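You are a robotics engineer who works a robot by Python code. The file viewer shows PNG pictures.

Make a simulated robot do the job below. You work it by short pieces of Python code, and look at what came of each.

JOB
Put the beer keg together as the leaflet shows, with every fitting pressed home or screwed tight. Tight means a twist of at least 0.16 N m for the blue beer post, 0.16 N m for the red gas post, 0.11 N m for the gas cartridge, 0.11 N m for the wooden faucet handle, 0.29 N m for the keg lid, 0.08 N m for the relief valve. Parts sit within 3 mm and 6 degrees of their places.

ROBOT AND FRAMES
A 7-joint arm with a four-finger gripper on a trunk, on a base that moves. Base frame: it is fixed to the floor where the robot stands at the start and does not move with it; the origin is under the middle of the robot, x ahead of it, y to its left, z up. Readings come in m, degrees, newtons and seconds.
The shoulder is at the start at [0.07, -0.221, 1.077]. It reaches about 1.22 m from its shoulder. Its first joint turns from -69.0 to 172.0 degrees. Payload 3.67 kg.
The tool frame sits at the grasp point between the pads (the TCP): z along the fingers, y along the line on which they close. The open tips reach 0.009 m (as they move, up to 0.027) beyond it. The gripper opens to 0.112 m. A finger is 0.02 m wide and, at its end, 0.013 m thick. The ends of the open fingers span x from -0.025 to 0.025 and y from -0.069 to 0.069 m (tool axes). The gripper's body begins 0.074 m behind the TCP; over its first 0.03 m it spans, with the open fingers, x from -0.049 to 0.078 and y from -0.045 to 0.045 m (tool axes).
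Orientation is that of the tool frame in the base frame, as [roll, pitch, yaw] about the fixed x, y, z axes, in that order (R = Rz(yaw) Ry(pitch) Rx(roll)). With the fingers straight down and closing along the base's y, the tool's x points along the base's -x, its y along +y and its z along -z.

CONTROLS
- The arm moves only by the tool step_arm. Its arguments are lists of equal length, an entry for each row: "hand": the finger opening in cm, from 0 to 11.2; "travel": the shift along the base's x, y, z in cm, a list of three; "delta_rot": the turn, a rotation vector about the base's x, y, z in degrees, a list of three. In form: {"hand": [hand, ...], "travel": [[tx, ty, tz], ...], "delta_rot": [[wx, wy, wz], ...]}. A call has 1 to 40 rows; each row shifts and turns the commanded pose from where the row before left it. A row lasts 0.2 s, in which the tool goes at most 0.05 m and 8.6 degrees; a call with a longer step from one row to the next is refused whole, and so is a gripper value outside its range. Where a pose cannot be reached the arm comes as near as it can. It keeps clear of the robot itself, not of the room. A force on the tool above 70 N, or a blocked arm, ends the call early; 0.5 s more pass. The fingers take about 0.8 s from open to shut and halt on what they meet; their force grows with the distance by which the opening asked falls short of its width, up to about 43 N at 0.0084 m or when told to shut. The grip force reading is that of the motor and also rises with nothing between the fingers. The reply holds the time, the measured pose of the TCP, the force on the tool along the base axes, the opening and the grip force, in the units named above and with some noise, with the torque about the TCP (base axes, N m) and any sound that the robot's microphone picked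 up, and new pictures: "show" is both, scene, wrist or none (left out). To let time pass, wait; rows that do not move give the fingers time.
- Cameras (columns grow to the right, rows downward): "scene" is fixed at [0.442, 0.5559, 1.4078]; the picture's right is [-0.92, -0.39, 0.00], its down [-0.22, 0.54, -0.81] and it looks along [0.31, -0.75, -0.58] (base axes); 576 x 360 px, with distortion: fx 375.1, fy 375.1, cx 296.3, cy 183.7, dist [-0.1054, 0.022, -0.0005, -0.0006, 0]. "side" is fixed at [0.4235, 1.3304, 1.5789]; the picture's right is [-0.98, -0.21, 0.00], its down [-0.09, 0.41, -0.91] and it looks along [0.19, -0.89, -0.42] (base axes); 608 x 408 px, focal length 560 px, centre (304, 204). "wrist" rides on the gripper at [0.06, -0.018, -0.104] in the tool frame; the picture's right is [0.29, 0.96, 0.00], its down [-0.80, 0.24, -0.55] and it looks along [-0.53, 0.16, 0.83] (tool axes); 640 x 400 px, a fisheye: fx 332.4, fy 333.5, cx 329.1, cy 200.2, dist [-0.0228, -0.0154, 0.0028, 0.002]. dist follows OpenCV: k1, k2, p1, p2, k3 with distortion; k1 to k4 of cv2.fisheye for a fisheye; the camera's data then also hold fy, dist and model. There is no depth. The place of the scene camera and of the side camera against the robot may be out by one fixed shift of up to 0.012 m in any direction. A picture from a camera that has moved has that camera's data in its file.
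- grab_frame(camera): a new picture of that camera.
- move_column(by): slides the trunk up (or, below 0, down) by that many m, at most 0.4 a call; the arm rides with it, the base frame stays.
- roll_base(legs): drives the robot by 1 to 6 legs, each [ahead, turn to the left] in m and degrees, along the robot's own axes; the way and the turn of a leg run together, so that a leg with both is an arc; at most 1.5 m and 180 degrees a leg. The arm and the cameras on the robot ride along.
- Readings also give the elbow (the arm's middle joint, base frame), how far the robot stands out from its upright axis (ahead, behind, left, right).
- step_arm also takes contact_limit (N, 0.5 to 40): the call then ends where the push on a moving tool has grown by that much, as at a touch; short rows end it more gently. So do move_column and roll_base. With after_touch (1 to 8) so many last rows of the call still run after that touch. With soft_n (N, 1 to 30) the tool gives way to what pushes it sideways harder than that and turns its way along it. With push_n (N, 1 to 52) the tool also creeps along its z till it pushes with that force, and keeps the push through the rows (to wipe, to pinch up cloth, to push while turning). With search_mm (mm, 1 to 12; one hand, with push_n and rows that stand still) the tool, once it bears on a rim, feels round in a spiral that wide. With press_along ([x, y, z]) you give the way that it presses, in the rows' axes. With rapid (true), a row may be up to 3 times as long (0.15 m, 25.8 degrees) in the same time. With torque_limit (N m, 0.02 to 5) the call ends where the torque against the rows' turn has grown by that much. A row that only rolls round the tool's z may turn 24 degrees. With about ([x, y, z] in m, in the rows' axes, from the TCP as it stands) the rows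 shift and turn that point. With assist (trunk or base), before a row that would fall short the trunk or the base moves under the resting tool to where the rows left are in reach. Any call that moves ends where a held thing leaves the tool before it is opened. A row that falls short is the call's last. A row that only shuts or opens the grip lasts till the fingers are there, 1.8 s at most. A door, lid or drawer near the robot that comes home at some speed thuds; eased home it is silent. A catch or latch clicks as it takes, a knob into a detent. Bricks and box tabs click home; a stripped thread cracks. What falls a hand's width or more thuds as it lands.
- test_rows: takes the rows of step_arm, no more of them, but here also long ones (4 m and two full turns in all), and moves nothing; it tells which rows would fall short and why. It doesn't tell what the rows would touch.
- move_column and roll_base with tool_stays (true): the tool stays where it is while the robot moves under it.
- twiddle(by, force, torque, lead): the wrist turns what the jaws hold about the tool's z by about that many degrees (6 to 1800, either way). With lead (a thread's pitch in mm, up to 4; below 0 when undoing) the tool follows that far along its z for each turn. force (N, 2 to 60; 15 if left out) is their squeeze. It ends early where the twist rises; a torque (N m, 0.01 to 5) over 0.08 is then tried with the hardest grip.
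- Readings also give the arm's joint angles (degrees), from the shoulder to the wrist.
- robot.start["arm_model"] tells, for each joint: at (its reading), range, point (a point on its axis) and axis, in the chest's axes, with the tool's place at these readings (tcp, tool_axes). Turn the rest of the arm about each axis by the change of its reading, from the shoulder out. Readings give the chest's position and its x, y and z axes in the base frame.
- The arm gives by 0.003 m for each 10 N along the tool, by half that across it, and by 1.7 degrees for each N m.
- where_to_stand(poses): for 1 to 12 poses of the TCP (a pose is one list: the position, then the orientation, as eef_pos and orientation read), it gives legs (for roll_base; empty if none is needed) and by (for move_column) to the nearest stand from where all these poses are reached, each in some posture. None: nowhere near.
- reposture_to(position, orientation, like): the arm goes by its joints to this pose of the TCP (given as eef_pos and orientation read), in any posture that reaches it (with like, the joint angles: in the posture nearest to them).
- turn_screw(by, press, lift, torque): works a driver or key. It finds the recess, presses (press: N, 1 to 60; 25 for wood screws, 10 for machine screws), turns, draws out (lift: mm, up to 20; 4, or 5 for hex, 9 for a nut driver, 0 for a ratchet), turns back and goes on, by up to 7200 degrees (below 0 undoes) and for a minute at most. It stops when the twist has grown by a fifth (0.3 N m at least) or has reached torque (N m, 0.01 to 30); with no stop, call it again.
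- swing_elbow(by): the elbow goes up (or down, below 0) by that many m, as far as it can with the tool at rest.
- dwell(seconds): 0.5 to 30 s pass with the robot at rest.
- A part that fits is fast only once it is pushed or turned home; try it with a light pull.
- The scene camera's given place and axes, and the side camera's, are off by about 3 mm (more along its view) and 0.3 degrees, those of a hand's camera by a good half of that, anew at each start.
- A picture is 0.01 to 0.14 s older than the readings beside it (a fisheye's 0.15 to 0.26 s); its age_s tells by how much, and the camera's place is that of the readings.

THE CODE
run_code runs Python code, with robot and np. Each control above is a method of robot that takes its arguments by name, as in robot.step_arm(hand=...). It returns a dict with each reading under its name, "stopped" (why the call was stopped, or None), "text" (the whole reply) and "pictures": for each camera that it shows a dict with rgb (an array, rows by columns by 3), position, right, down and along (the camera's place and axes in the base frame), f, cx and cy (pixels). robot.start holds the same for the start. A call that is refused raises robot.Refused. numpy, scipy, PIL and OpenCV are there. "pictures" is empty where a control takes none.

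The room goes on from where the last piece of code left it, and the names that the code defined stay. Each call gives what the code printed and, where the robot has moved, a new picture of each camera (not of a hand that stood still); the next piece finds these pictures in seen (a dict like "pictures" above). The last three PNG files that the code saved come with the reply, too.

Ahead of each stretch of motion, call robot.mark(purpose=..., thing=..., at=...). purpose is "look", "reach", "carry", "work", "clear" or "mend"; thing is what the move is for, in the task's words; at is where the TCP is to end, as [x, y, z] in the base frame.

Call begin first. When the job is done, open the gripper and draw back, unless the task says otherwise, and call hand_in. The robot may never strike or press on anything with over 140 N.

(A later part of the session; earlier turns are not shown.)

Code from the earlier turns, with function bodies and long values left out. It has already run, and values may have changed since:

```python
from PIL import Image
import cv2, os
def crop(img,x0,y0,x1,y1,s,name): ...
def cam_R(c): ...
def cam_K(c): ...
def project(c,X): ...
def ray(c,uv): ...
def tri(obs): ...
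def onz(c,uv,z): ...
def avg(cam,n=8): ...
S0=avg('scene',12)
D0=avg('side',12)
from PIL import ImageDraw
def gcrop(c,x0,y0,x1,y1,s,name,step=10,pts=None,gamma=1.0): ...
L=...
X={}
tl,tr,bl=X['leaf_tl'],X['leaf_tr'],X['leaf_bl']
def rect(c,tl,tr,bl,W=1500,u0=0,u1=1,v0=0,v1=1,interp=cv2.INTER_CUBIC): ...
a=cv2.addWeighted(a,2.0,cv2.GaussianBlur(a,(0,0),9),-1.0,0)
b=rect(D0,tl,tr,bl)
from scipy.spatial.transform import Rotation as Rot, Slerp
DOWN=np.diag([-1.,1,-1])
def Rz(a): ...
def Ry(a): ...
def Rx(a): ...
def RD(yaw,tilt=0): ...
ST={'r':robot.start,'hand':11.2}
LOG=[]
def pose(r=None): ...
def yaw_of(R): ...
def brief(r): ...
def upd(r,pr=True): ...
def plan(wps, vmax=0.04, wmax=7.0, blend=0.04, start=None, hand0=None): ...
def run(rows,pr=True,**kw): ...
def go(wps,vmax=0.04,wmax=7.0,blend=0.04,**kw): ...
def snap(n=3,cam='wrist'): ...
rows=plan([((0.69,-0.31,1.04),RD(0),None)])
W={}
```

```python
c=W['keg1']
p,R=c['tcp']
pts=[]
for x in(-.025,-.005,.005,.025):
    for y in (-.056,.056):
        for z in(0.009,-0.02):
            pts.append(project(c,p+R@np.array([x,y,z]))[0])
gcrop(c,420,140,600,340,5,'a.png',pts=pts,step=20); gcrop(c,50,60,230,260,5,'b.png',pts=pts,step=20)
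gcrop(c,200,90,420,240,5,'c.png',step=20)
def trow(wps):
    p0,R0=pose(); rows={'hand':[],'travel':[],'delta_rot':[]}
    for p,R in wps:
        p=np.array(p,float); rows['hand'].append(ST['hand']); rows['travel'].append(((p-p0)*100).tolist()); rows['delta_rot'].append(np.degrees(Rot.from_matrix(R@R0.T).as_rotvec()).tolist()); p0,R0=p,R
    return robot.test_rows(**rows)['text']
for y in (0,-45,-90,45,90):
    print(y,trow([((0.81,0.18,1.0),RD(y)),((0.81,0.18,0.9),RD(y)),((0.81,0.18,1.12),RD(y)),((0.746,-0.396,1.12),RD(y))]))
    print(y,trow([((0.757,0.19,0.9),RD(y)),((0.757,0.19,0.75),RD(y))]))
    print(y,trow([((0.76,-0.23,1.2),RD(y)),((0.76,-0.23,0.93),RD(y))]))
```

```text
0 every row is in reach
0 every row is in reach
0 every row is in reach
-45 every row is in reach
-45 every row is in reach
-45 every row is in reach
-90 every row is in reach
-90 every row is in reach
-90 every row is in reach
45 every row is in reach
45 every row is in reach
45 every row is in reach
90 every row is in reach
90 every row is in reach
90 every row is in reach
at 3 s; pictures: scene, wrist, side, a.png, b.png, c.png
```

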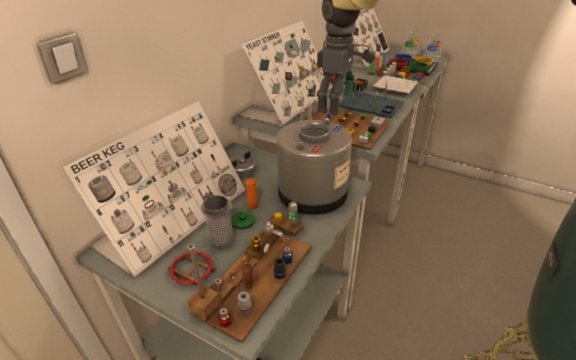

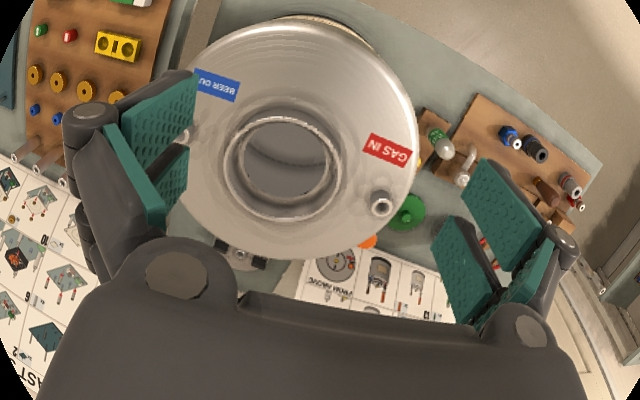

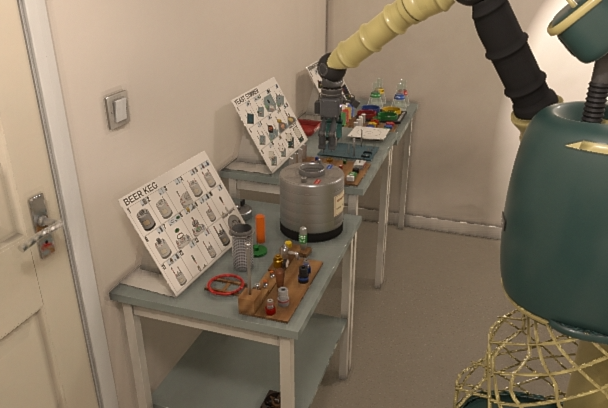

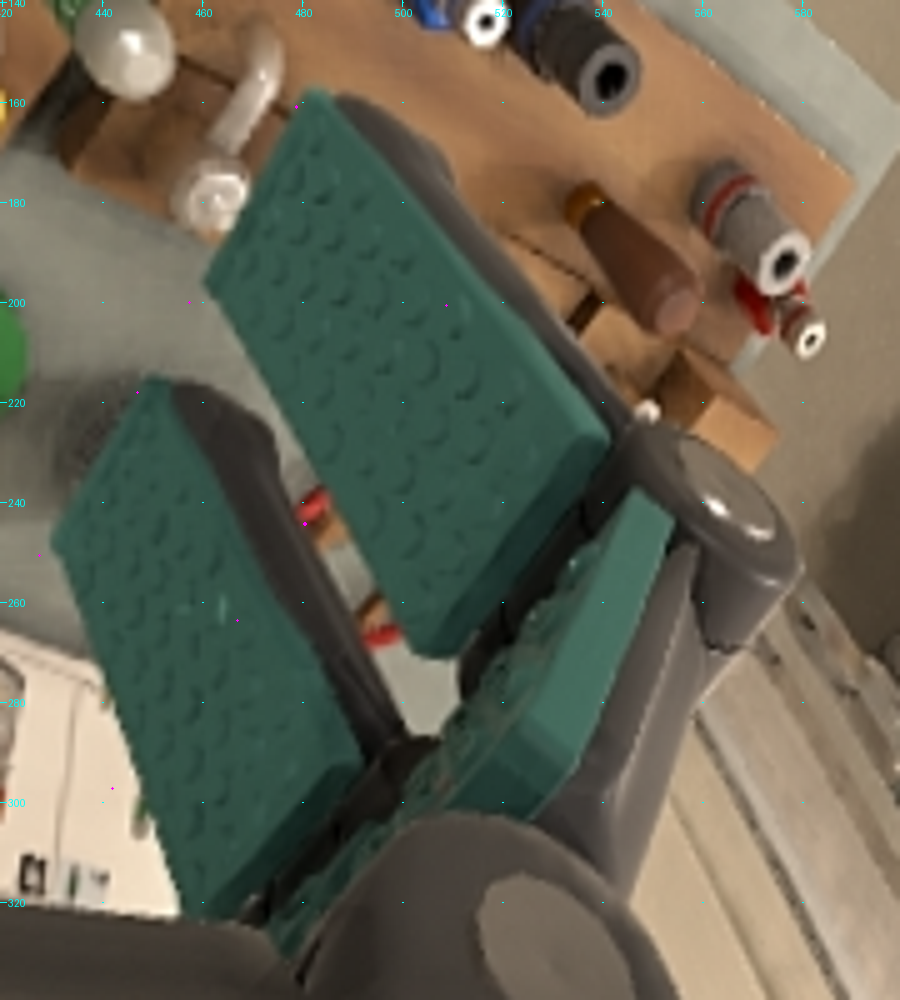

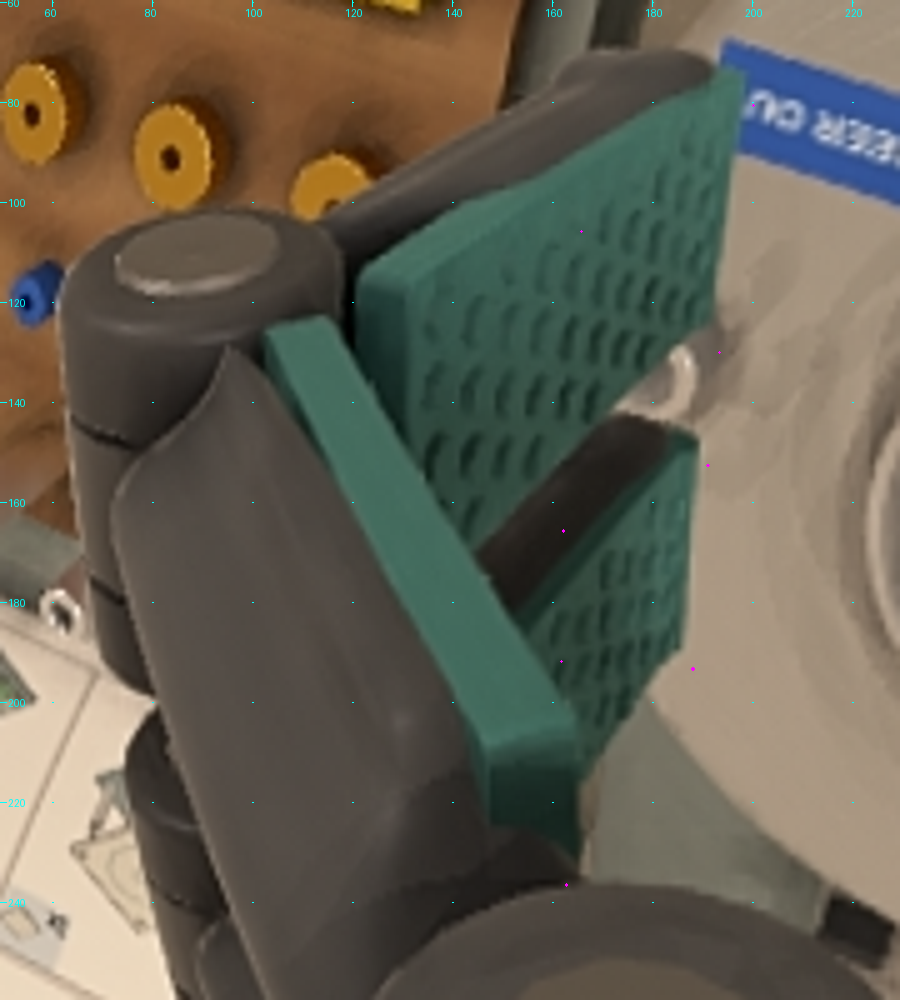

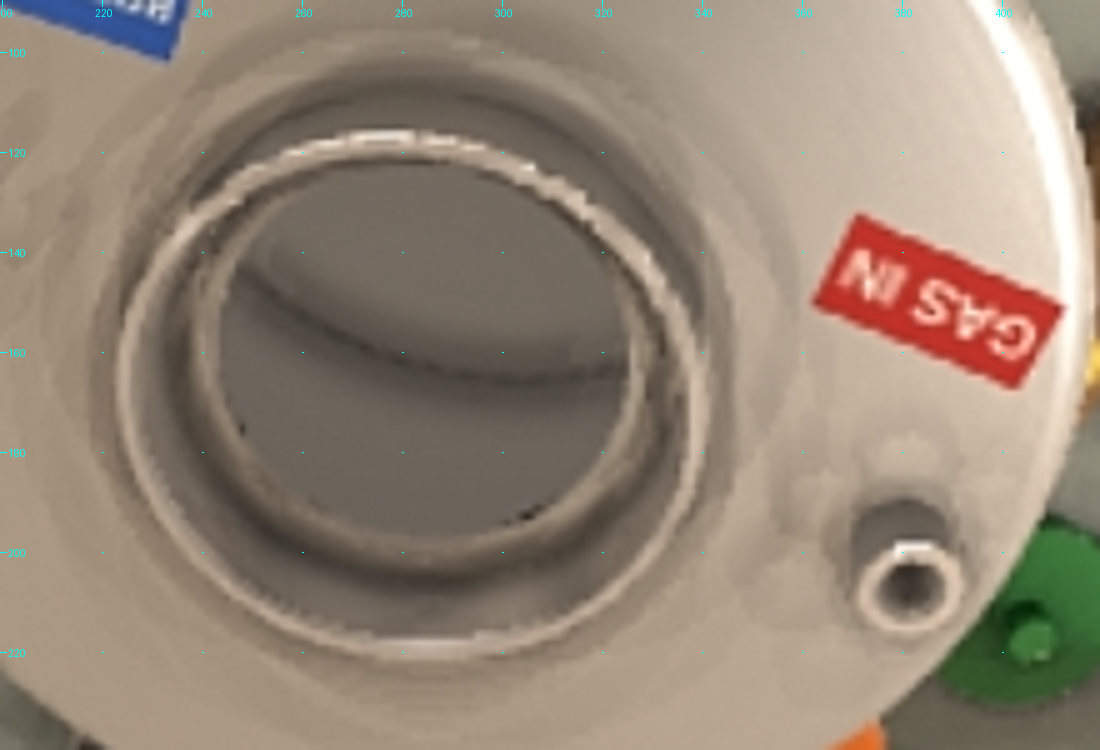

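```python
robot.mark(purpose='reach',thing='long dip tube',at=[0.75,-0.07,0.97])
r=go([((0.715,-0.20,1.02),RD(0),None),((0.75,-0.07,0.95),RD(0),None)])
W['b1']=snap(4)
gcrop(W['b1'],0,0,640,400,2,'a.png',step=40)
gcrop(W['b1'],190,40,490,300,4,'b.png',step=20)
```

```text
t=5.3 p=[ 0.7527 -0.0678  0.9519] yaw=-0.2 z=[ 0.0035 -0.0018 -1.    ] F=[0.1, -0.6, -0.6] T=[0.03, -0.01, 0.01] open=0.112 grip=0.2 q=[146.3, -12.6, 5.6, 99.0, 9.8, -46.2, 5.0] stopped=None | joints allow a turn about the tool's z of: [0.0, -230.0]
at 5 s; pictures: scene, wrist, side, a.png, b.png
```

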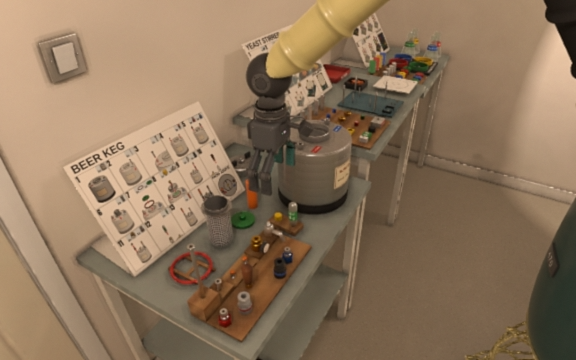

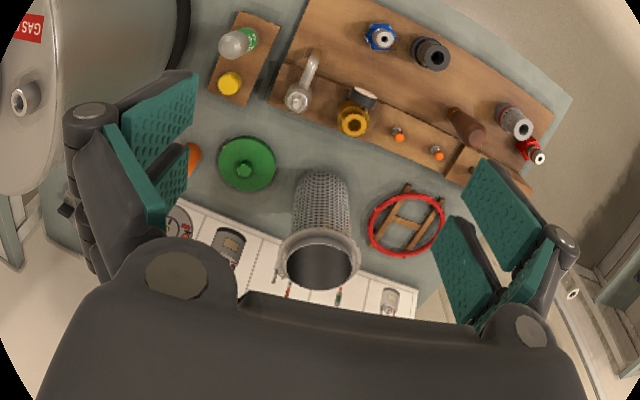

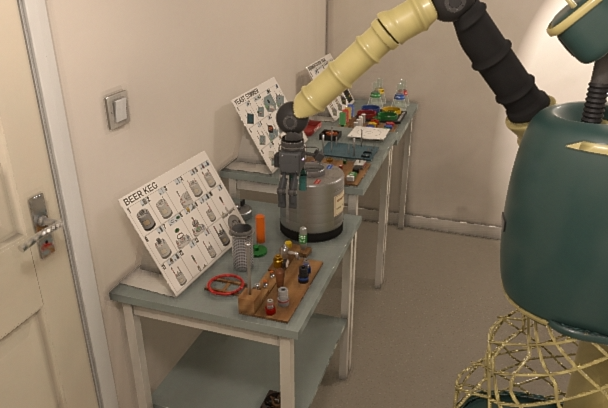

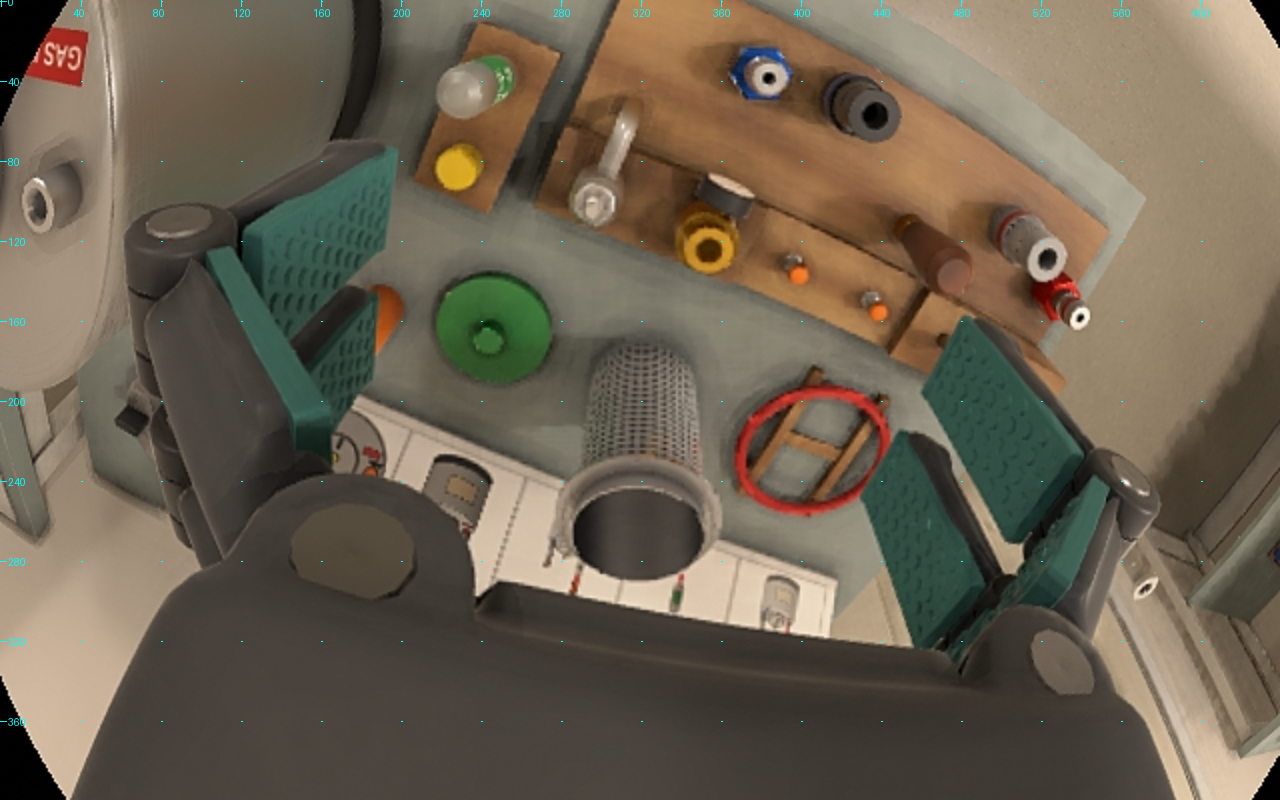

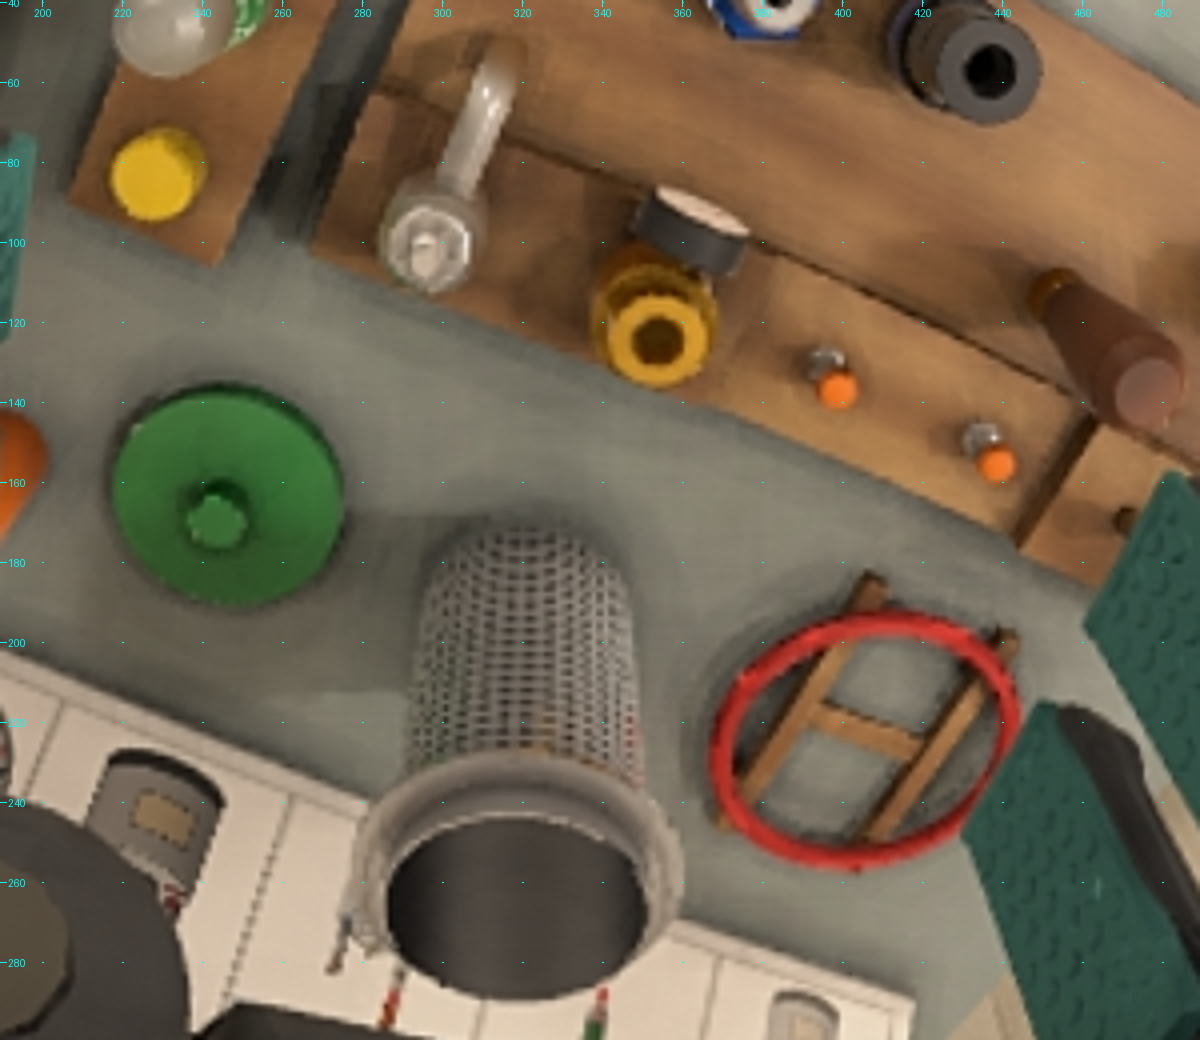

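```python
# camera in tool frame from the start reading
c0=robot.start['pictures']['wrist']; p0,R0=pose(robot.start)
print(R0.T@(np.array(c0['position'])-p0), cam_R(c0)@R0)
for k in W:
    c=W[k]; p,R=c['tcp']; print(k,R.T@(np.array(c['position'])-p), (cam_R(c)@R).ravel(), c['age_s'])
r=robot.grab_frame(camera='wrist'); print(r.keys(), r['text'], r['pictures']['wrist']['position'], W['b1']['position'])
robot.mark(purpose='reach',thing='long dip tube',at=[0.79,0.17,0.975])
r=go([((0.775,0.08,0.985),RD(0),None),((0.79,0.17,0.975),RD(0),6.0)])
W['t1']=snap(4)
c=W['t1']; p,R=c['tcp']; print(k,R.T@(np.array(c['position'])-p), (cam_R(c)@R).ravel(), c['age_s'])
gcrop(W['t1'],0,0,640,400,2,'a.png',step=40)
gcrop(W['t1'],200,20,440,260,5,'b.png',step=20)
```

```text
[ 0.0593 -0.0163 -0.1025] [[ 0.2878  0.9577  0.0008]
 [-0.7955  0.2396 -0.5566]
 [-0.5333  0.1596  0.8308]]
keg1 [ 0.0612 -0.0187 -0.1036] [ 0.2879  0.9577 -0.0006 -0.796   0.2389 -0.5563 -0.5326  0.1607  0.8311] 0.195
b1 [ 0.0598 -0.0172 -0.1028] [ 0.2906  0.9569  0.0006 -0.7957  0.2419 -0.5552 -0.5314  0.1609  0.8317] 0.202
dict_keys(['stopped', 'text', 'taken', 'pictures']) taken [ 0.6925 -0.0846  1.0545] [ 0.6925 -0.0846  1.0545]
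t=7.4 p=[0.7863 0.1703 0.975 ] yaw=0.2 z=[ 0.0017  0.0018 -1.    ] F=[-0.2, -0.2, 0.6] T=[-0.02, 0.03, -0.02] open=0.0604 grip=0.1 q=[136.3, -14.1, 28.7, 77.5, -12.0, -58.5, 36.4] stopped=None | joints allow a turn about the tool's z of: [10.0, -240.0]
b1 [ 0.059  -0.0157 -0.1016] [ 0.2881  0.9576  0.0024 -0.7971  0.2412 -0.5536 -0.5307  0.1576  0.8328] 0.215
at 7 s; pictures: scene, wrist, side, a.png, b.png
```

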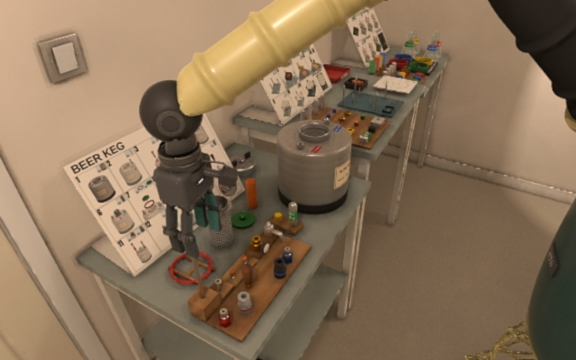

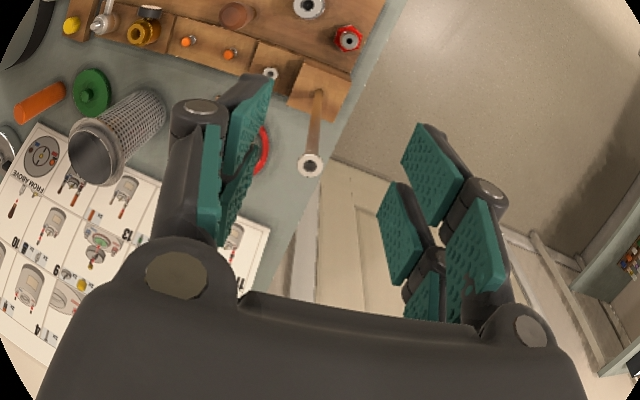

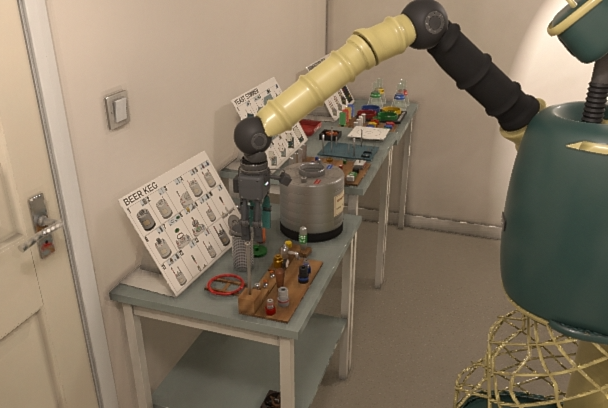

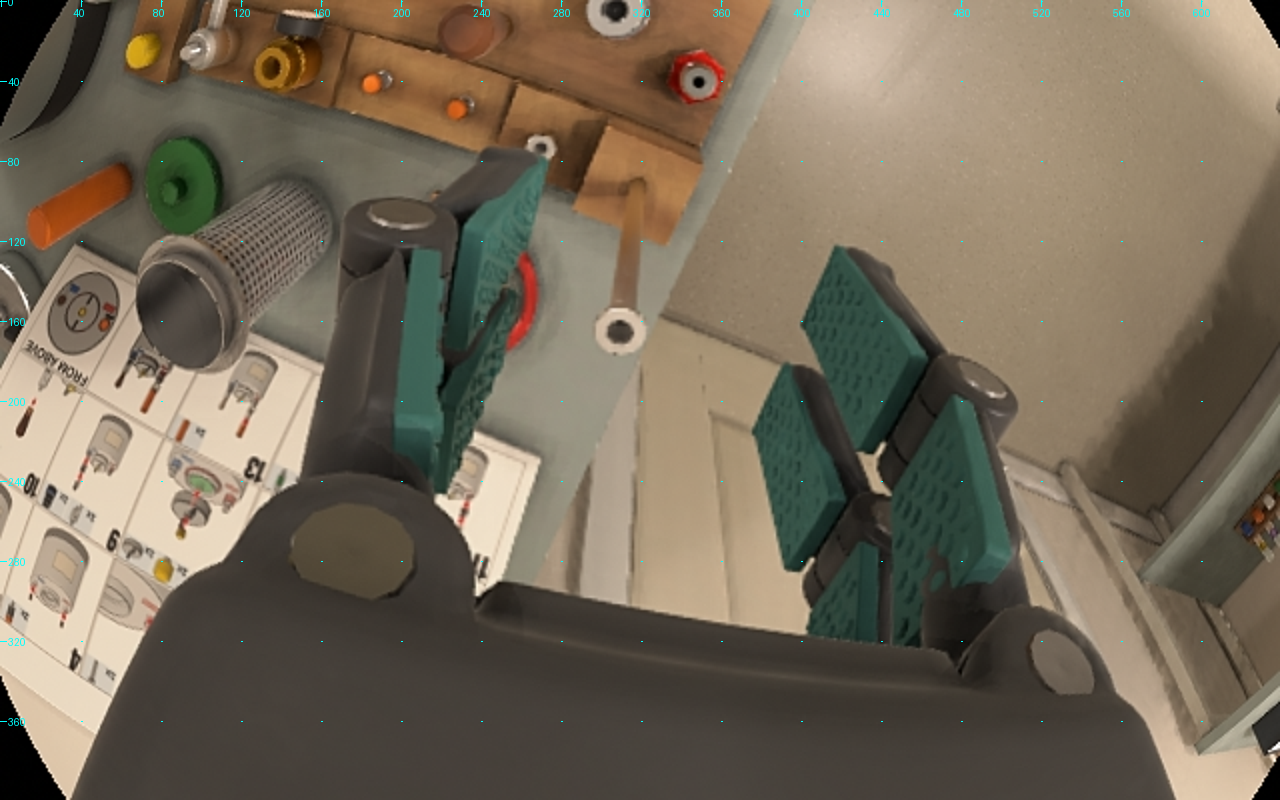

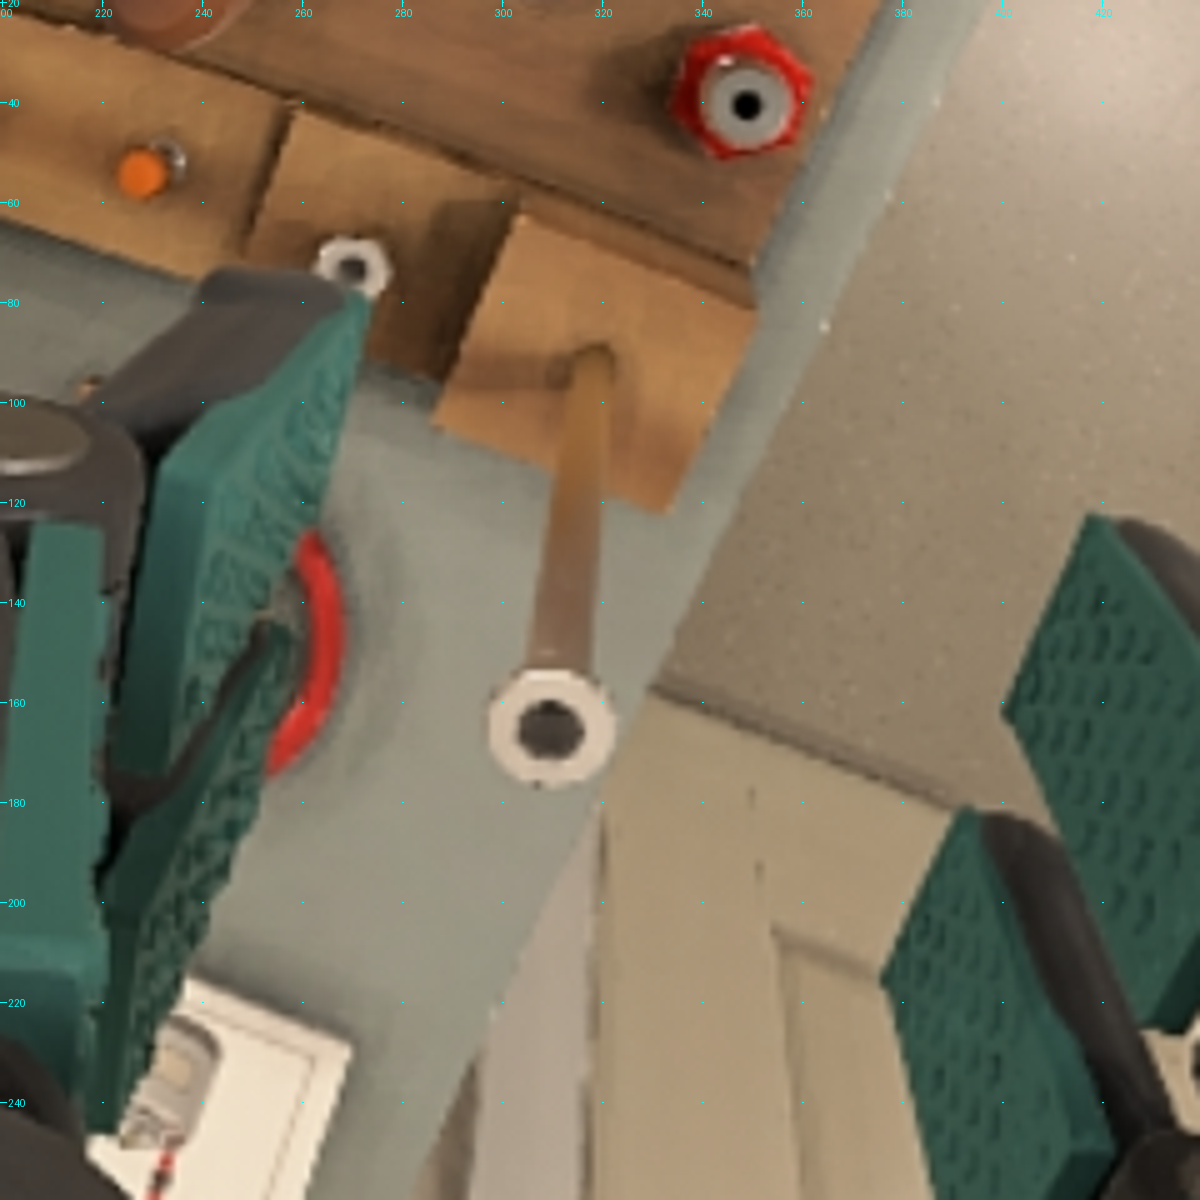

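```python
im1=gcrop(W['keg1'],420,145,500,260,8,None,step=10); im2=gcrop(W['keg1'],160,60,215,200,7,None,step=10)
im3=gcrop(W['t1'],365,110,445,230,8,None,step=10); im4=gcrop(W['t1'],225,65,285,200,7,None,step=10)
def hcat(ims,name):
    Wd=sum(i.width for i in ims)+8*len(ims); H=max(i.height for i in ims); o=Image.new('RGB',(Wd,H)); x=0
    for i in ims: o.paste(i,(x,0)); x+=i.width+8
    o.save(name)
hcat([im1,im2],'a.png'); hcat([im3,im4],'b.png')
```

```text
at 7 s; pictures: a.png, b.png
```

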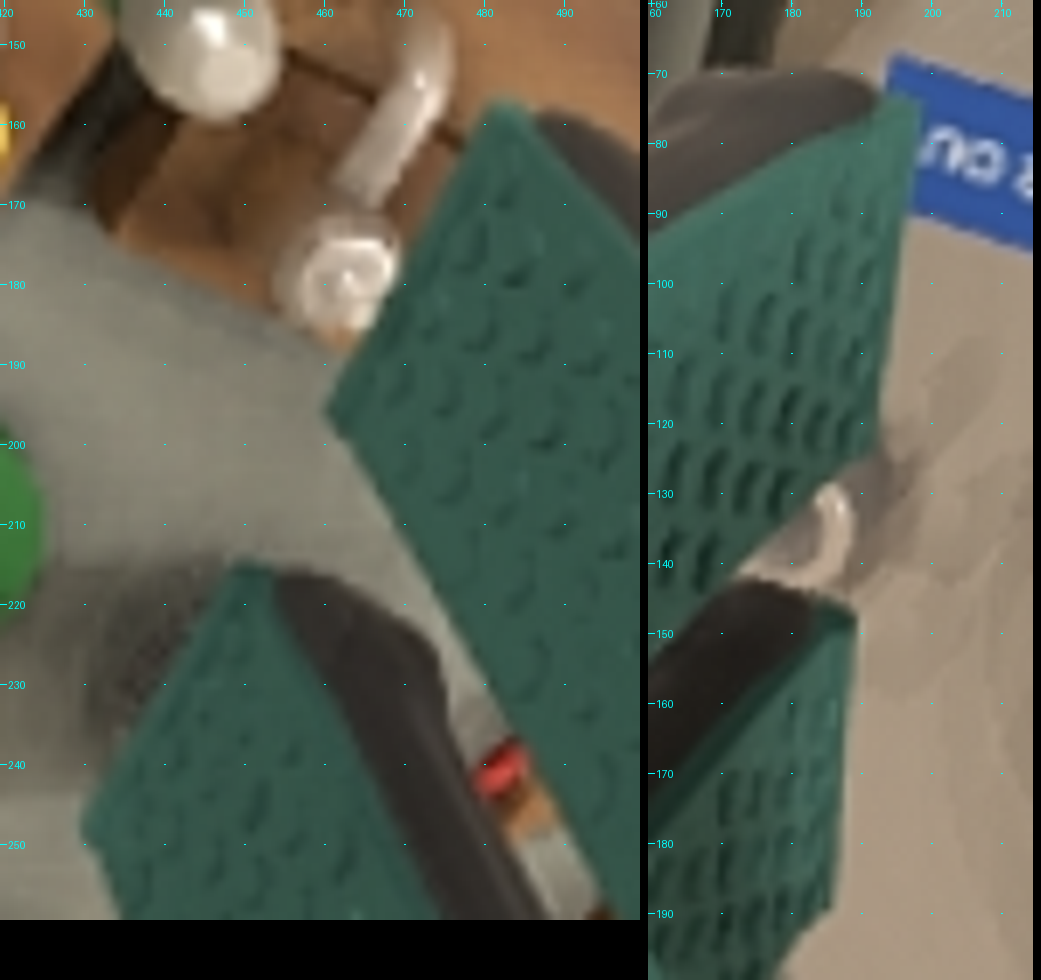

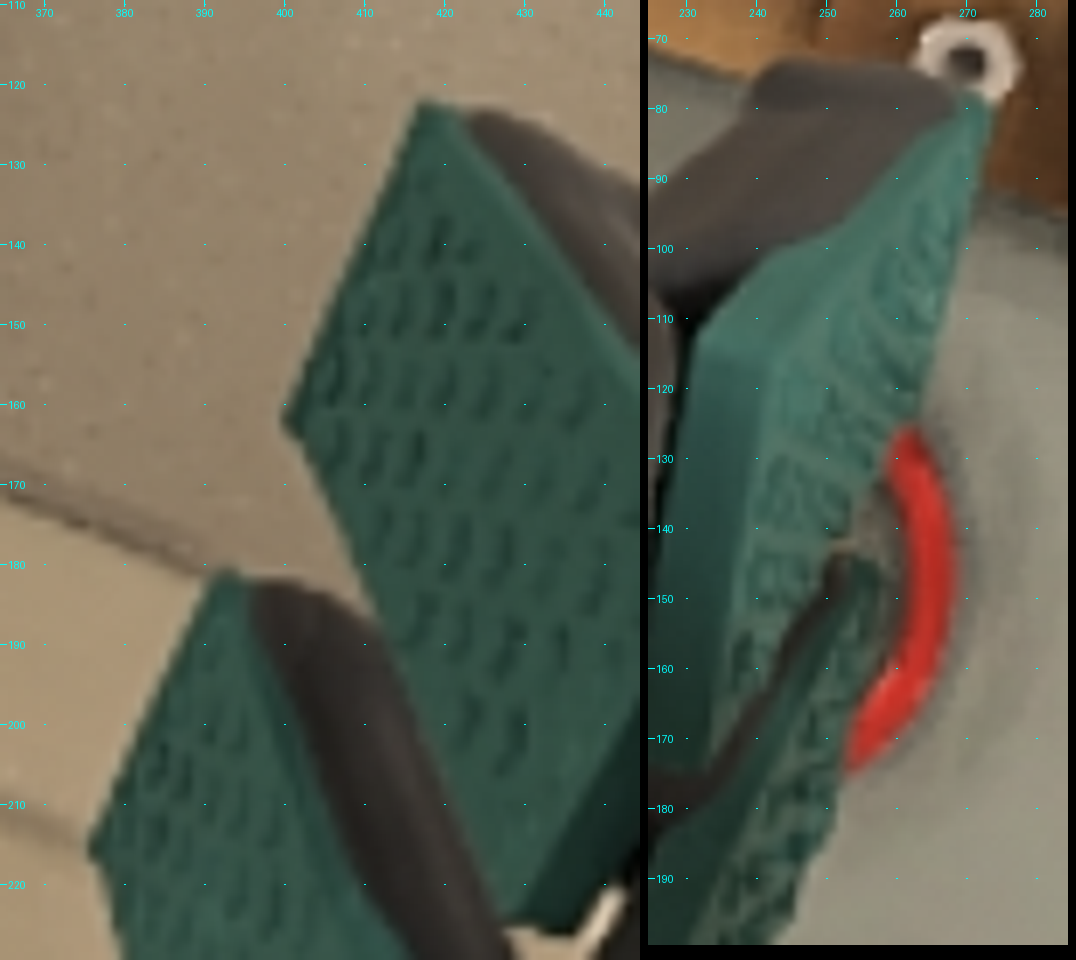

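```python
from scipy.optimize import least_squares
# reported mount
Ms=[cam_R(c0)@R0]+[cam_R(W[k])@W[k]['tcp'][1] for k in W]
MR=Rot.from_matrix(np.array(Ms)).mean().as_matrix(); print(MR)
Mt=np.array([0.06,-0.0177,-0.1036])
def tcp_of(c):
    R=cam_R(c).T@MR; U,_,Vt=np.linalg.svd(R); R=U@Vt
    return np.array(c['position'])-R@Mt, R
INTR={k:c0[k] for k in('f','fy','cx','cy','dist','model')}
def toolcam(dt=np.zeros(3),dr=np.zeros(3)):
    M=MR@Rot.from_rotvec(dr).as_matrix().T
    return dict(INTR,position=Mt+dt,right=M[0],down=M[1],along=M[2])
PAD={0.112:{(1,1):(480.4,156.8),(2,1):(459.8,195.8),(3,1):(448.6,214.6),(4,1):(429.2,247.5),(1,-1):(198.6,74.4),(2,-1):(191.9,123.8),(3,-1):(189.4,148),(4,-1):(185.9,189.3)},
     0.0604:{(1,1):(416.8,122),(2,1):(399.4,162),(3,1):(391,181),(4,1):(375,215.6),(1,-1):(273.9,78.7),(2,-1):(262.8,125),(3,-1):(257.7,146.5)}}
def res(v,show=False):
    tc=toolcam(np.r_[v[0:2],0],v[2:5]); a,b=v[5:7]; out=[]
    for i,(o,d) in enumerate(PAD.items()):
        hw,z=v[7+2*i:9+2*i]
        for (k,s),uv in d.items():
            out+=list(project(tc,[[a,b,-b,-a][k-1],s*hw,z])[0]-uv)
    return np.r_[out,v[2:5]/np.radians(0.2)*0.5,(a-0.025)/0.0003*0.5]
s=least_squares(res,[0,0,0,0,0,.025,.005,.056,.009,.03,.022],x_scale=1e-3); print(s.x*1000,np.degrees(s.x[2:5]),s.fun.round(1))
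for k in W: print(k,tcp_of(W[k])[0],W[k]['tcp'][0])
```

```text
[[ 0.2886  0.9575  0.0008]
 [-0.7961  0.2404 -0.5554]
 [-0.532   0.1597  0.8316]]
[-1.2586 -0.3865 -1.7614  0.5594  0.2686 25.      5.1519 56.1845  8.5512 30.354  24.0751] [-0.1009  0.0321  0.0154] [ 0.4 -0.4 -0.3  0.1  0.1  0.1 -0.2  0.1  0.  -0.  -0.2  0.3 -0.2 -0.1  0.2 -0.2  0.2 -0.1  0.1  0.  -0.2  0.4  0.1 -0.  -0.2  0.7  0.1 -0.6  0.4 -0.3 -0.3
  0.1  0.  -0. ]
keg1 [ 0.6892 -0.3114  1.0391] [ 0.6903 -0.3105  1.039 ]
b1 [ 0.7529 -0.0672  0.9511] [ 0.7527 -0.0678  0.9519]
t1 [0.7872 0.172  0.9729] [0.7863 0.1703 0.975 ]
at 7 s; pictures: none, as the robot has not moved
```

```python
CAL={'dt':np.r_[s.x[0:2],0],'dr':s.x[2:5].copy()}
def fix(c):
    p,R=tcp_of(c); tc=toolcam(CAL['dt'],CAL['dr']); d=dict(c)
    d['position']=p+R@tc['position']
    for k in('right','down','along'): d[k]=R@tc[k]
    d['P']=p; d['R']=R; return d
RAW=W; W={k:fix(v) for k,v in RAW.items()}
def look(name,n=4):
    RAW[name]=snap(n); W[name]=fix(RAW[name]); return W[name]
def pose(r=None):
    if r is not None: return np.array(r['eef_pos'],float), Rot.from_euler('xyz',r['orientation'],degrees=True).as_matrix()
    return tcp_of(robot.grab_frame(camera='wrist')['pictures']['wrist'])
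def tipz(o): 
    hw=o*500; return (27-64+np.sqrt(64**2-(hw-11.3)**2))/1000
def ortho(c,ctr,half=0.02,N=400,circ=(),grid=0.005,label=''):
    ctr=np.array(ctr,float); t=np.linspace(half,-half,N); xx,yy=np.meshgrid(t,t,indexing='ij')
    Pn=np.c_[ctr[0]+xx.ravel(),ctr[1]+yy.ravel(),np.full(N*N,ctr[2])]
    p=project(c,Pn).reshape(N,N,2).astype(np.float32)
    im=Image.fromarray(cv2.remap(c['rgb'],p[...,0],p[...,1],cv2.INTER_CUBIC)); d=ImageDraw.Draw(im); k=(N-1)/(2*half); m=(N-1)/2
    if grid:
        n=int(half/grid)
        for i in range(-n,n+1):
            for j in range(-n,n+1):
                d.point([m+i*grid*k,m+j*grid*k],fill=(0,255,255))
    d.line([m-4,m,m+4,m],fill=(255,0,255)); d.line([m,m-4,m,m+4],fill=(255,0,255))
    for r in circ:
        for a in np.arange(0,360,10): d.point([m+r*k*np.cos(np.radians(a)),m+r*k*np.sin(np.radians(a))],fill=(255,0,255))
    d.text((3,3),label,fill=(0,255,0))
    return im
def sheet(ims,name,cols=4):
    w=max(i.width for i in ims)+4; h=max(i.height for i in ims)+4; rws=(len(ims)+cols-1)//cols
    o=Image.new('RGB',(w*min(cols,len(ims)),h*rws))
    for i,im in enumerate(ims): o.paste(im,((i%cols)*w,(i//cols)*h))
    o.save(name)
O={
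'longtube':[('t1',(309.3,165.3)),('b1',(572.3,293.5)),('keg1',(602,290.5))],
'redpost':[('t1',(348.8,40.6)),('b1',(539.3,158.8)),('keg1',(581.5,207.5))],
'greydisc':[('b1',(522.7,129.3)),('keg1',(576.3,192.2)),('t1',(307.7,5))],
'pop1':[('t1',(228,54.2)),('b1',(438.7,155.6))],
'pop2':[('t1',(185.3,41.3)),('b1',(398.8,137.1))],
'gasstud':[('keg1',(381.6,207.2)),('b1',(17.3,102.3))],
'bluepost':[('b1',(384,38.6)),('keg1',(516.6,143.8))],
'blackdisc':[('b1',(436.6,57.3)),('keg1',(541.4,154.6))],
'green':[('b1',(243.4,169.9)),('keg1',(406.3,217.3)),('t1',(85,95.3))],
'reg':[('b1',(353.8,124.9)),('t1',(134.8,34))],
'yellow':[('b1',(227.4,84.2)),('t1',(70.3,25.3))],
}
Y={}
for k,v in O.items():
    Y[k],e=tri([(W[a],uv) for a,uv in v]); print(k,Y[k],e,Y[k]-X[k])
ims=[]
for k in('longtube','redpost','pop1','gasstud'):
    for a,_ in O[k]: ims.append(ortho(W[a],Y[k],0.016,300,label=k+' '+a))
sheet(ims,'a.png')
```

```text
longtube [0.8123 0.1677 0.9187] [array([-1. ,  2.3]), array([ 0.6, -0.6]), array([ 0.1, -0.5])] [-0.0004 -0.0121 -0.    ]
redpost [0.7563 0.1805 0.7668] [array([-0.7,  1.2]), array([ 0.7, -0.9]), array([-0. , -0.1])] [-0.0012 -0.011  -0.0008]
greydisc [0.7339 0.1355 0.7709] [array([ 1. , -0.8]), array([-0.2,  0. ]), array([-0.6,  0.9])] [-0.001  -0.0108 -0.0031]
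pop1 [0.8018 0.0695 0.747 ] [array([-0.6,  1.3]), array([ 0.6, -1.2])] [-0.0001 -0.0132 -0.0053]
pop2 [0.7964 0.0197 0.7468] [array([-0.6,  1.2]), array([ 0.6, -1.2])] [ 0.0003 -0.0152 -0.0075]
gasstud [ 0.7604 -0.247   0.9309] [array([-0.1,  0.2]), array([ 0.1, -0.3])] [-0.0016 -0.0174 -0.0026]
bluepost [ 0.7076 -0.0318  0.7633] [array([ 0.3, -0.4]), array([-0.2,  0.2])] [-0.0004 -0.0164 -0.0086]
blackdisc [0.7056 0.0174 0.7677] [array([ 0.7, -0.9]), array([-0.4,  0.5])] [-0.0016 -0.0136 -0.0087]
green [ 0.8851 -0.1266  0.7366] [array([ 0.8, -1.4]), array([ 0.1, -0.4]), array([-0.8,  1.7])] [ 0.0021 -0.0215 -0.0104]
reg [ 0.791  -0.0323  0.7686] [array([ 0.5, -1. ]), array([-0.4,  0.9])] [ 0.0012 -0.018  -0.0086]
yellow [ 0.7922 -0.1604  0.7382] [array([ 0.7, -1.6]), array([-0.6,  1.3])] [ 0.0015 -0.0207 -0.0161]
at 7 s; pictures: a.png
```

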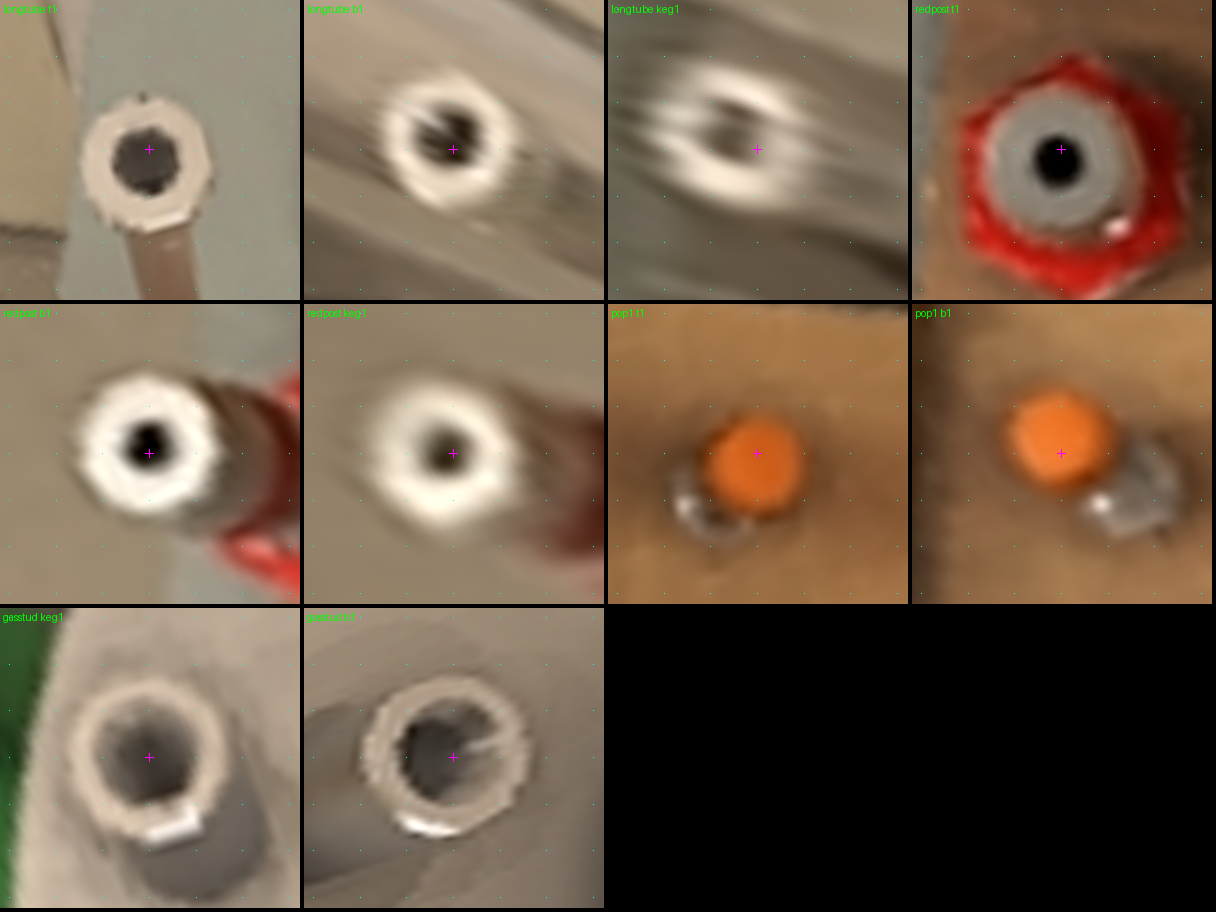

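```python
for r in [robot.start]+LOG: print(r['text'].replace('\n',' | ')); print()
for k in RAW: 
    p,R=tcp_of(RAW[k]); print(k,p,np.degrees(Rot.from_matrix(R@DOWN.T).as_rotvec()))
p,R=tcp_of(c0); print('start',p,np.degrees(Rot.from_matrix(R@DOWN.T).as_rotvec()))
p,R=tcp_of(seen['wrist']) if 'wrist' in seen else (0,np.eye(3)); print('seen',p,np.degrees(Rot.from_matrix(R@DOWN.T).as_rotvec()))
for i in range(3):
    r=robot.grab_frame(camera='wrist'); print(r['taken'], r['pictures']['wrist']['position'], r['pictures']['wrist']['along'])
```

```text
time: 0.0 | eef_pos: [0.4259, -0.5977, 1.0814] | orientation: [180.0, -0.1, -180.0] | wrist_force: [0.0, -0.3, 0.3] | torque: [0.01, 0.01, 0.03] | opening: 0.112 | grip_force: 0.1 | joint angles: [169.6, 4.0, -48.8, 119.9, 6.8, -50.4, -53.1] | elbow: [0.1858, -0.2842, 1.5838] | trunk travel left (down, up): [-0.525, 0.315] | robot x, y, heading: [0.0045, -0.0015, -0.0] | stands out: [0.494, 0.28, 0.3, 0.676] | chest position: [0.0, -0.001, 1.077] | chest axes: [[1.0, 0.0, -0.0001], [0.0, 1.0, 0.0004], [0.0001, -0.0004, 1.0]]

time: 3.0 | eef_pos: [0.6903, -0.3105, 1.039] | orientation: [180.0, -0.1, -180.0] | wrist_force: [-0.5, 0.4, -0.3] | torque: [0.03, 0.0, -0.01] | opening: 0.112 | grip_force: 0.0 | joint angles: [152.8, -13.8, -22.4, 107.2, 27.1, -54.4, -31.4] | elbow: [0.33, -0.11, 1.5121] | joints allow a turn about the tool's z of: [0.0, -210.0] | trunk travel left (down, up): [-0.525, 0.315] | robot x, y, heading: [0.0045, -0.0015, -0.0] | stands out: [0.758, 0.28, 0.3, 0.389] | chest position: [-0.0001, -0.0012, 1.0772] | chest axes: [[1.0, 0.0, 0.0001], [0.0, 1.0, 0.0007], [-0.0001, -0.0007, 1.0]]

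time: 5.3 | eef_pos: [0.7527, -0.0678, 0.9519] | orientation: [-179.9, 0.2, 179.8] | wrist_force: [0.1, -0.6, -0.6] | torque: [0.03, -0.01, 0.01] | opening: 0.112 | grip_force: 0.2 | joint angles: [146.3, -12.6, 5.6, 99.0, 9.8, -46.2, 5.0] | elbow: [0.3814, -0.1044, 1.476] | joints allow a turn about the tool's z of: [0.0, -230.0] | trunk travel left (down, up): [-0.525, 0.315] | robot x, y, heading: [0.0045, -0.0015, -0.0] | stands out: [0.811, 0.28, 0.3, 0.302] | chest position: [0.0001, -0.001, 1.0756] | chest axes: [[1.0, -0.0001, -0.0001], [0.0001, 1.0, 0.0005], [0.0001, -0.0005, 1.0]]

time: 7.4 | eef_pos: [0.7863, 0.1703, 0.975] | orientation: [179.9, 0.1, -179.8] | wrist_force: [-0.2, -0.2, 0.6] | torque: [-0.02, 0.03, -0.02] | opening: 0.0604 | grip_force: 0.1 | joint angles: [136.3, -14.1, 28.7, 77.5, -12.0, -58.5, 36.4] | elbow: [0.4366, -0.0767, 1.4158] | joints allow a turn about the tool's z of: [10.0, -240.0] | trunk travel left (down, up): [-0.525, 0.315] | robot x, y, heading: [0.0045, -0.0015, -0.0] | stands out: [0.855, 0.28, 0.3, 0.303] | chest position: [0.0003, -0.0, 1.077] | chest axes: [[1.0, 0.0, 0.0], [0.0, 1.0, 0.0001], [0.0, -0.0001, 1.0]]

keg1 [ 0.6892 -0.3114  1.0391] [ 0.0941  0.0697 -0.0416]
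b1 [ 0.7529 -0.0672  0.9511] [-0.0922 -0.1859 -0.0832]
t1 [0.7872 0.172  0.9729] [-0.0242 -0.0057  0.1695]
start [ 0.4268 -0.5963  1.0804] [ 0.0218  0.0221 -0.0449]
seen [0.7872 0.172  0.9729] [-0.0242 -0.0057  0.1695]
 [0.7272 0.1542 1.0765] [ 0.5316  0.1609 -0.8316]
 [0.7272 0.1542 1.0765] [ 0.5316  0.1609 -0.8316]
 [0.7272 0.1542 1.0765] [ 0.5316  0.1609 -0.8316]
at 7 s; pictures: none, as the robot has not moved
```

```python
from scipy.ndimage import map_coordinates, gaussian_filter1d
def circfit(c,ctr,r,win=0.0015,sign=0,angs=None,it=3,chan=None,ret=False):
    ctr=np.array(ctr,float).copy(); img=c['rgb'].astype(float)
    A=np.radians(np.arange(0,360,5) if angs is None else angs)
    for _ in range(it):
        rs=np.linspace(r-win,r+win,41)
        Pn=np.stack([ctr[0]+np.outer(np.cos(A),rs),ctr[1]+np.outer(np.sin(A),rs),np.full((len(A),41),ctr[2])],-1)
        p=project(c,Pn.reshape(-1,3))
        v=np.stack([map_coordinates(img[...,k],[p[:,1],p[:,0]],order=3,mode='nearest').reshape(len(A),41) for k in range(3)],-1)
        if chan is not None: v=(v@np.array(chan,float))[...,None]
        g=gaussian_filter1d(v,2,axis=1,order=1,mode='nearest')
        m=np.linalg.norm(g,axis=2) if sign==0 else sign*g.mean(2)
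        i=m.argmax(1); w=m.max(1); ok=(i>1)&(i<39)&(w>0.3*np.median(w))
        pts=Pn[np.arange(len(A)),i][ok]
        f=least_squares(lambda q:(np.hypot(pts[:,0]-q[0],pts[:,1]-q[1])-q[2])*1000,[ctr[0],ctr[1],r],loss='cauchy',f_scale=0.2,x_scale=1e-3)
        ctr[:2]=f.x[:2]; r=f.x[2]
    return ctr,r,float(np.median(np.abs(f.fun))),int(ok.sum())
print(circfit(W['t1'],[0.811,0.168,0.9187],0.007,sign=-1), circfit(W['t1'],[0.811,0.168,0.9187],0.0036,sign=1))
print(circfit(W['b1'],[0.8135,0.168,0.9187],0.007,sign=-1), circfit(W['b1'],[0.8135,0.168,0.9187],0.0036,sign=1))
print(circfit(W['keg1'],Y['gasstud'],0.0085,sign=-1), circfit(W['keg1'],Y['gasstud'],0.006,sign=1))
print(circfit(W['b1'],Y['gasstud'],0.0085,sign=-1), circfit(W['b1'],Y['gasstud'],0.006,sign=1))
print('hole',onz(W['t1'],(318,91.5),0.766))
robot.mark(purpose='reach',thing='long dip tube',at=[0.811,0.168,0.953])
r=go([((0.811,0.168,0.953),RD(0),3.2)],vmax=0.02)
c=look('t2'); print(c['P'])
print(circfit(c,[0.811,0.168,0.9187],0.007,win=0.003,sign=-1), circfit(c,[0.811,0.168,0.9187],0.0036,win=0.002,sign=1))
gcrop(c,220,40,440,280,4,'a.png',step=20,pts=project(c,[c['P']+c['R']@[0,0,z] for z in (0,0.01,0.02,0.027,0.0343,0.187)]))
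```

```text
(array([0.8108, 0.1682, 0.9187]), np.float64(0.0069159640999913626), 0.15413637365254862, 72) (array([0.8111, 0.1681, 0.9187]), np.float64(0.0036092255146663683), 0.08509098530845864, 72)
(array([0.8134, 0.1684, 0.9187]), np.float64(0.0067909762888541106), 0.17409235575627582, 72) (array([0.814 , 0.1686, 0.9187]), np.float64(0.0035110096505095983), 0.15096968139743147, 71)
(array([ 0.7603, -0.2468,  0.9309]), np.float64(0.008436029844200232), 0.16392966342355061, 72) (array([ 0.7609, -0.2465,  0.9309]), np.float64(0.005615650418605348), 0.20377921504444738, 72)
(array([ 0.7606, -0.2461,  0.9309]), np.float64(0.008572511785330026), 0.1657703661723225, 72) (array([ 0.761 , -0.2468,  0.9309]), np.float64(0.0057512418886761976), 0.07492608424803683, 69)
hole [0.8111 0.1681 0.766 ]
t=8.6 p=[0.8134 0.1641 0.954 ] yaw=0.3 z=[-0.0017 -0.     -1.    ] F=[0.6, -0.3, 0.8] T=[-0.05, 0.01, -0.04] open=0.0317 grip=0.0 q=[133.0, -14.3, 27.2, 74.0, -12.5, -58.9, 35.1] stopped=None | joints allow a turn about the tool's z of: [20.0, -230.0]
[0.8128 0.164  0.9527]
(array([0.8126, 0.1657, 0.9187]), np.float64(0.006907117436289286), 0.1645147239458266, 72) (array([0.8119, 0.1673, 0.9187]), np.float64(0.005292765794499992), 0.39138633222097474, 58)
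at 9 s; pictures: scene, wrist, side, a.png
```

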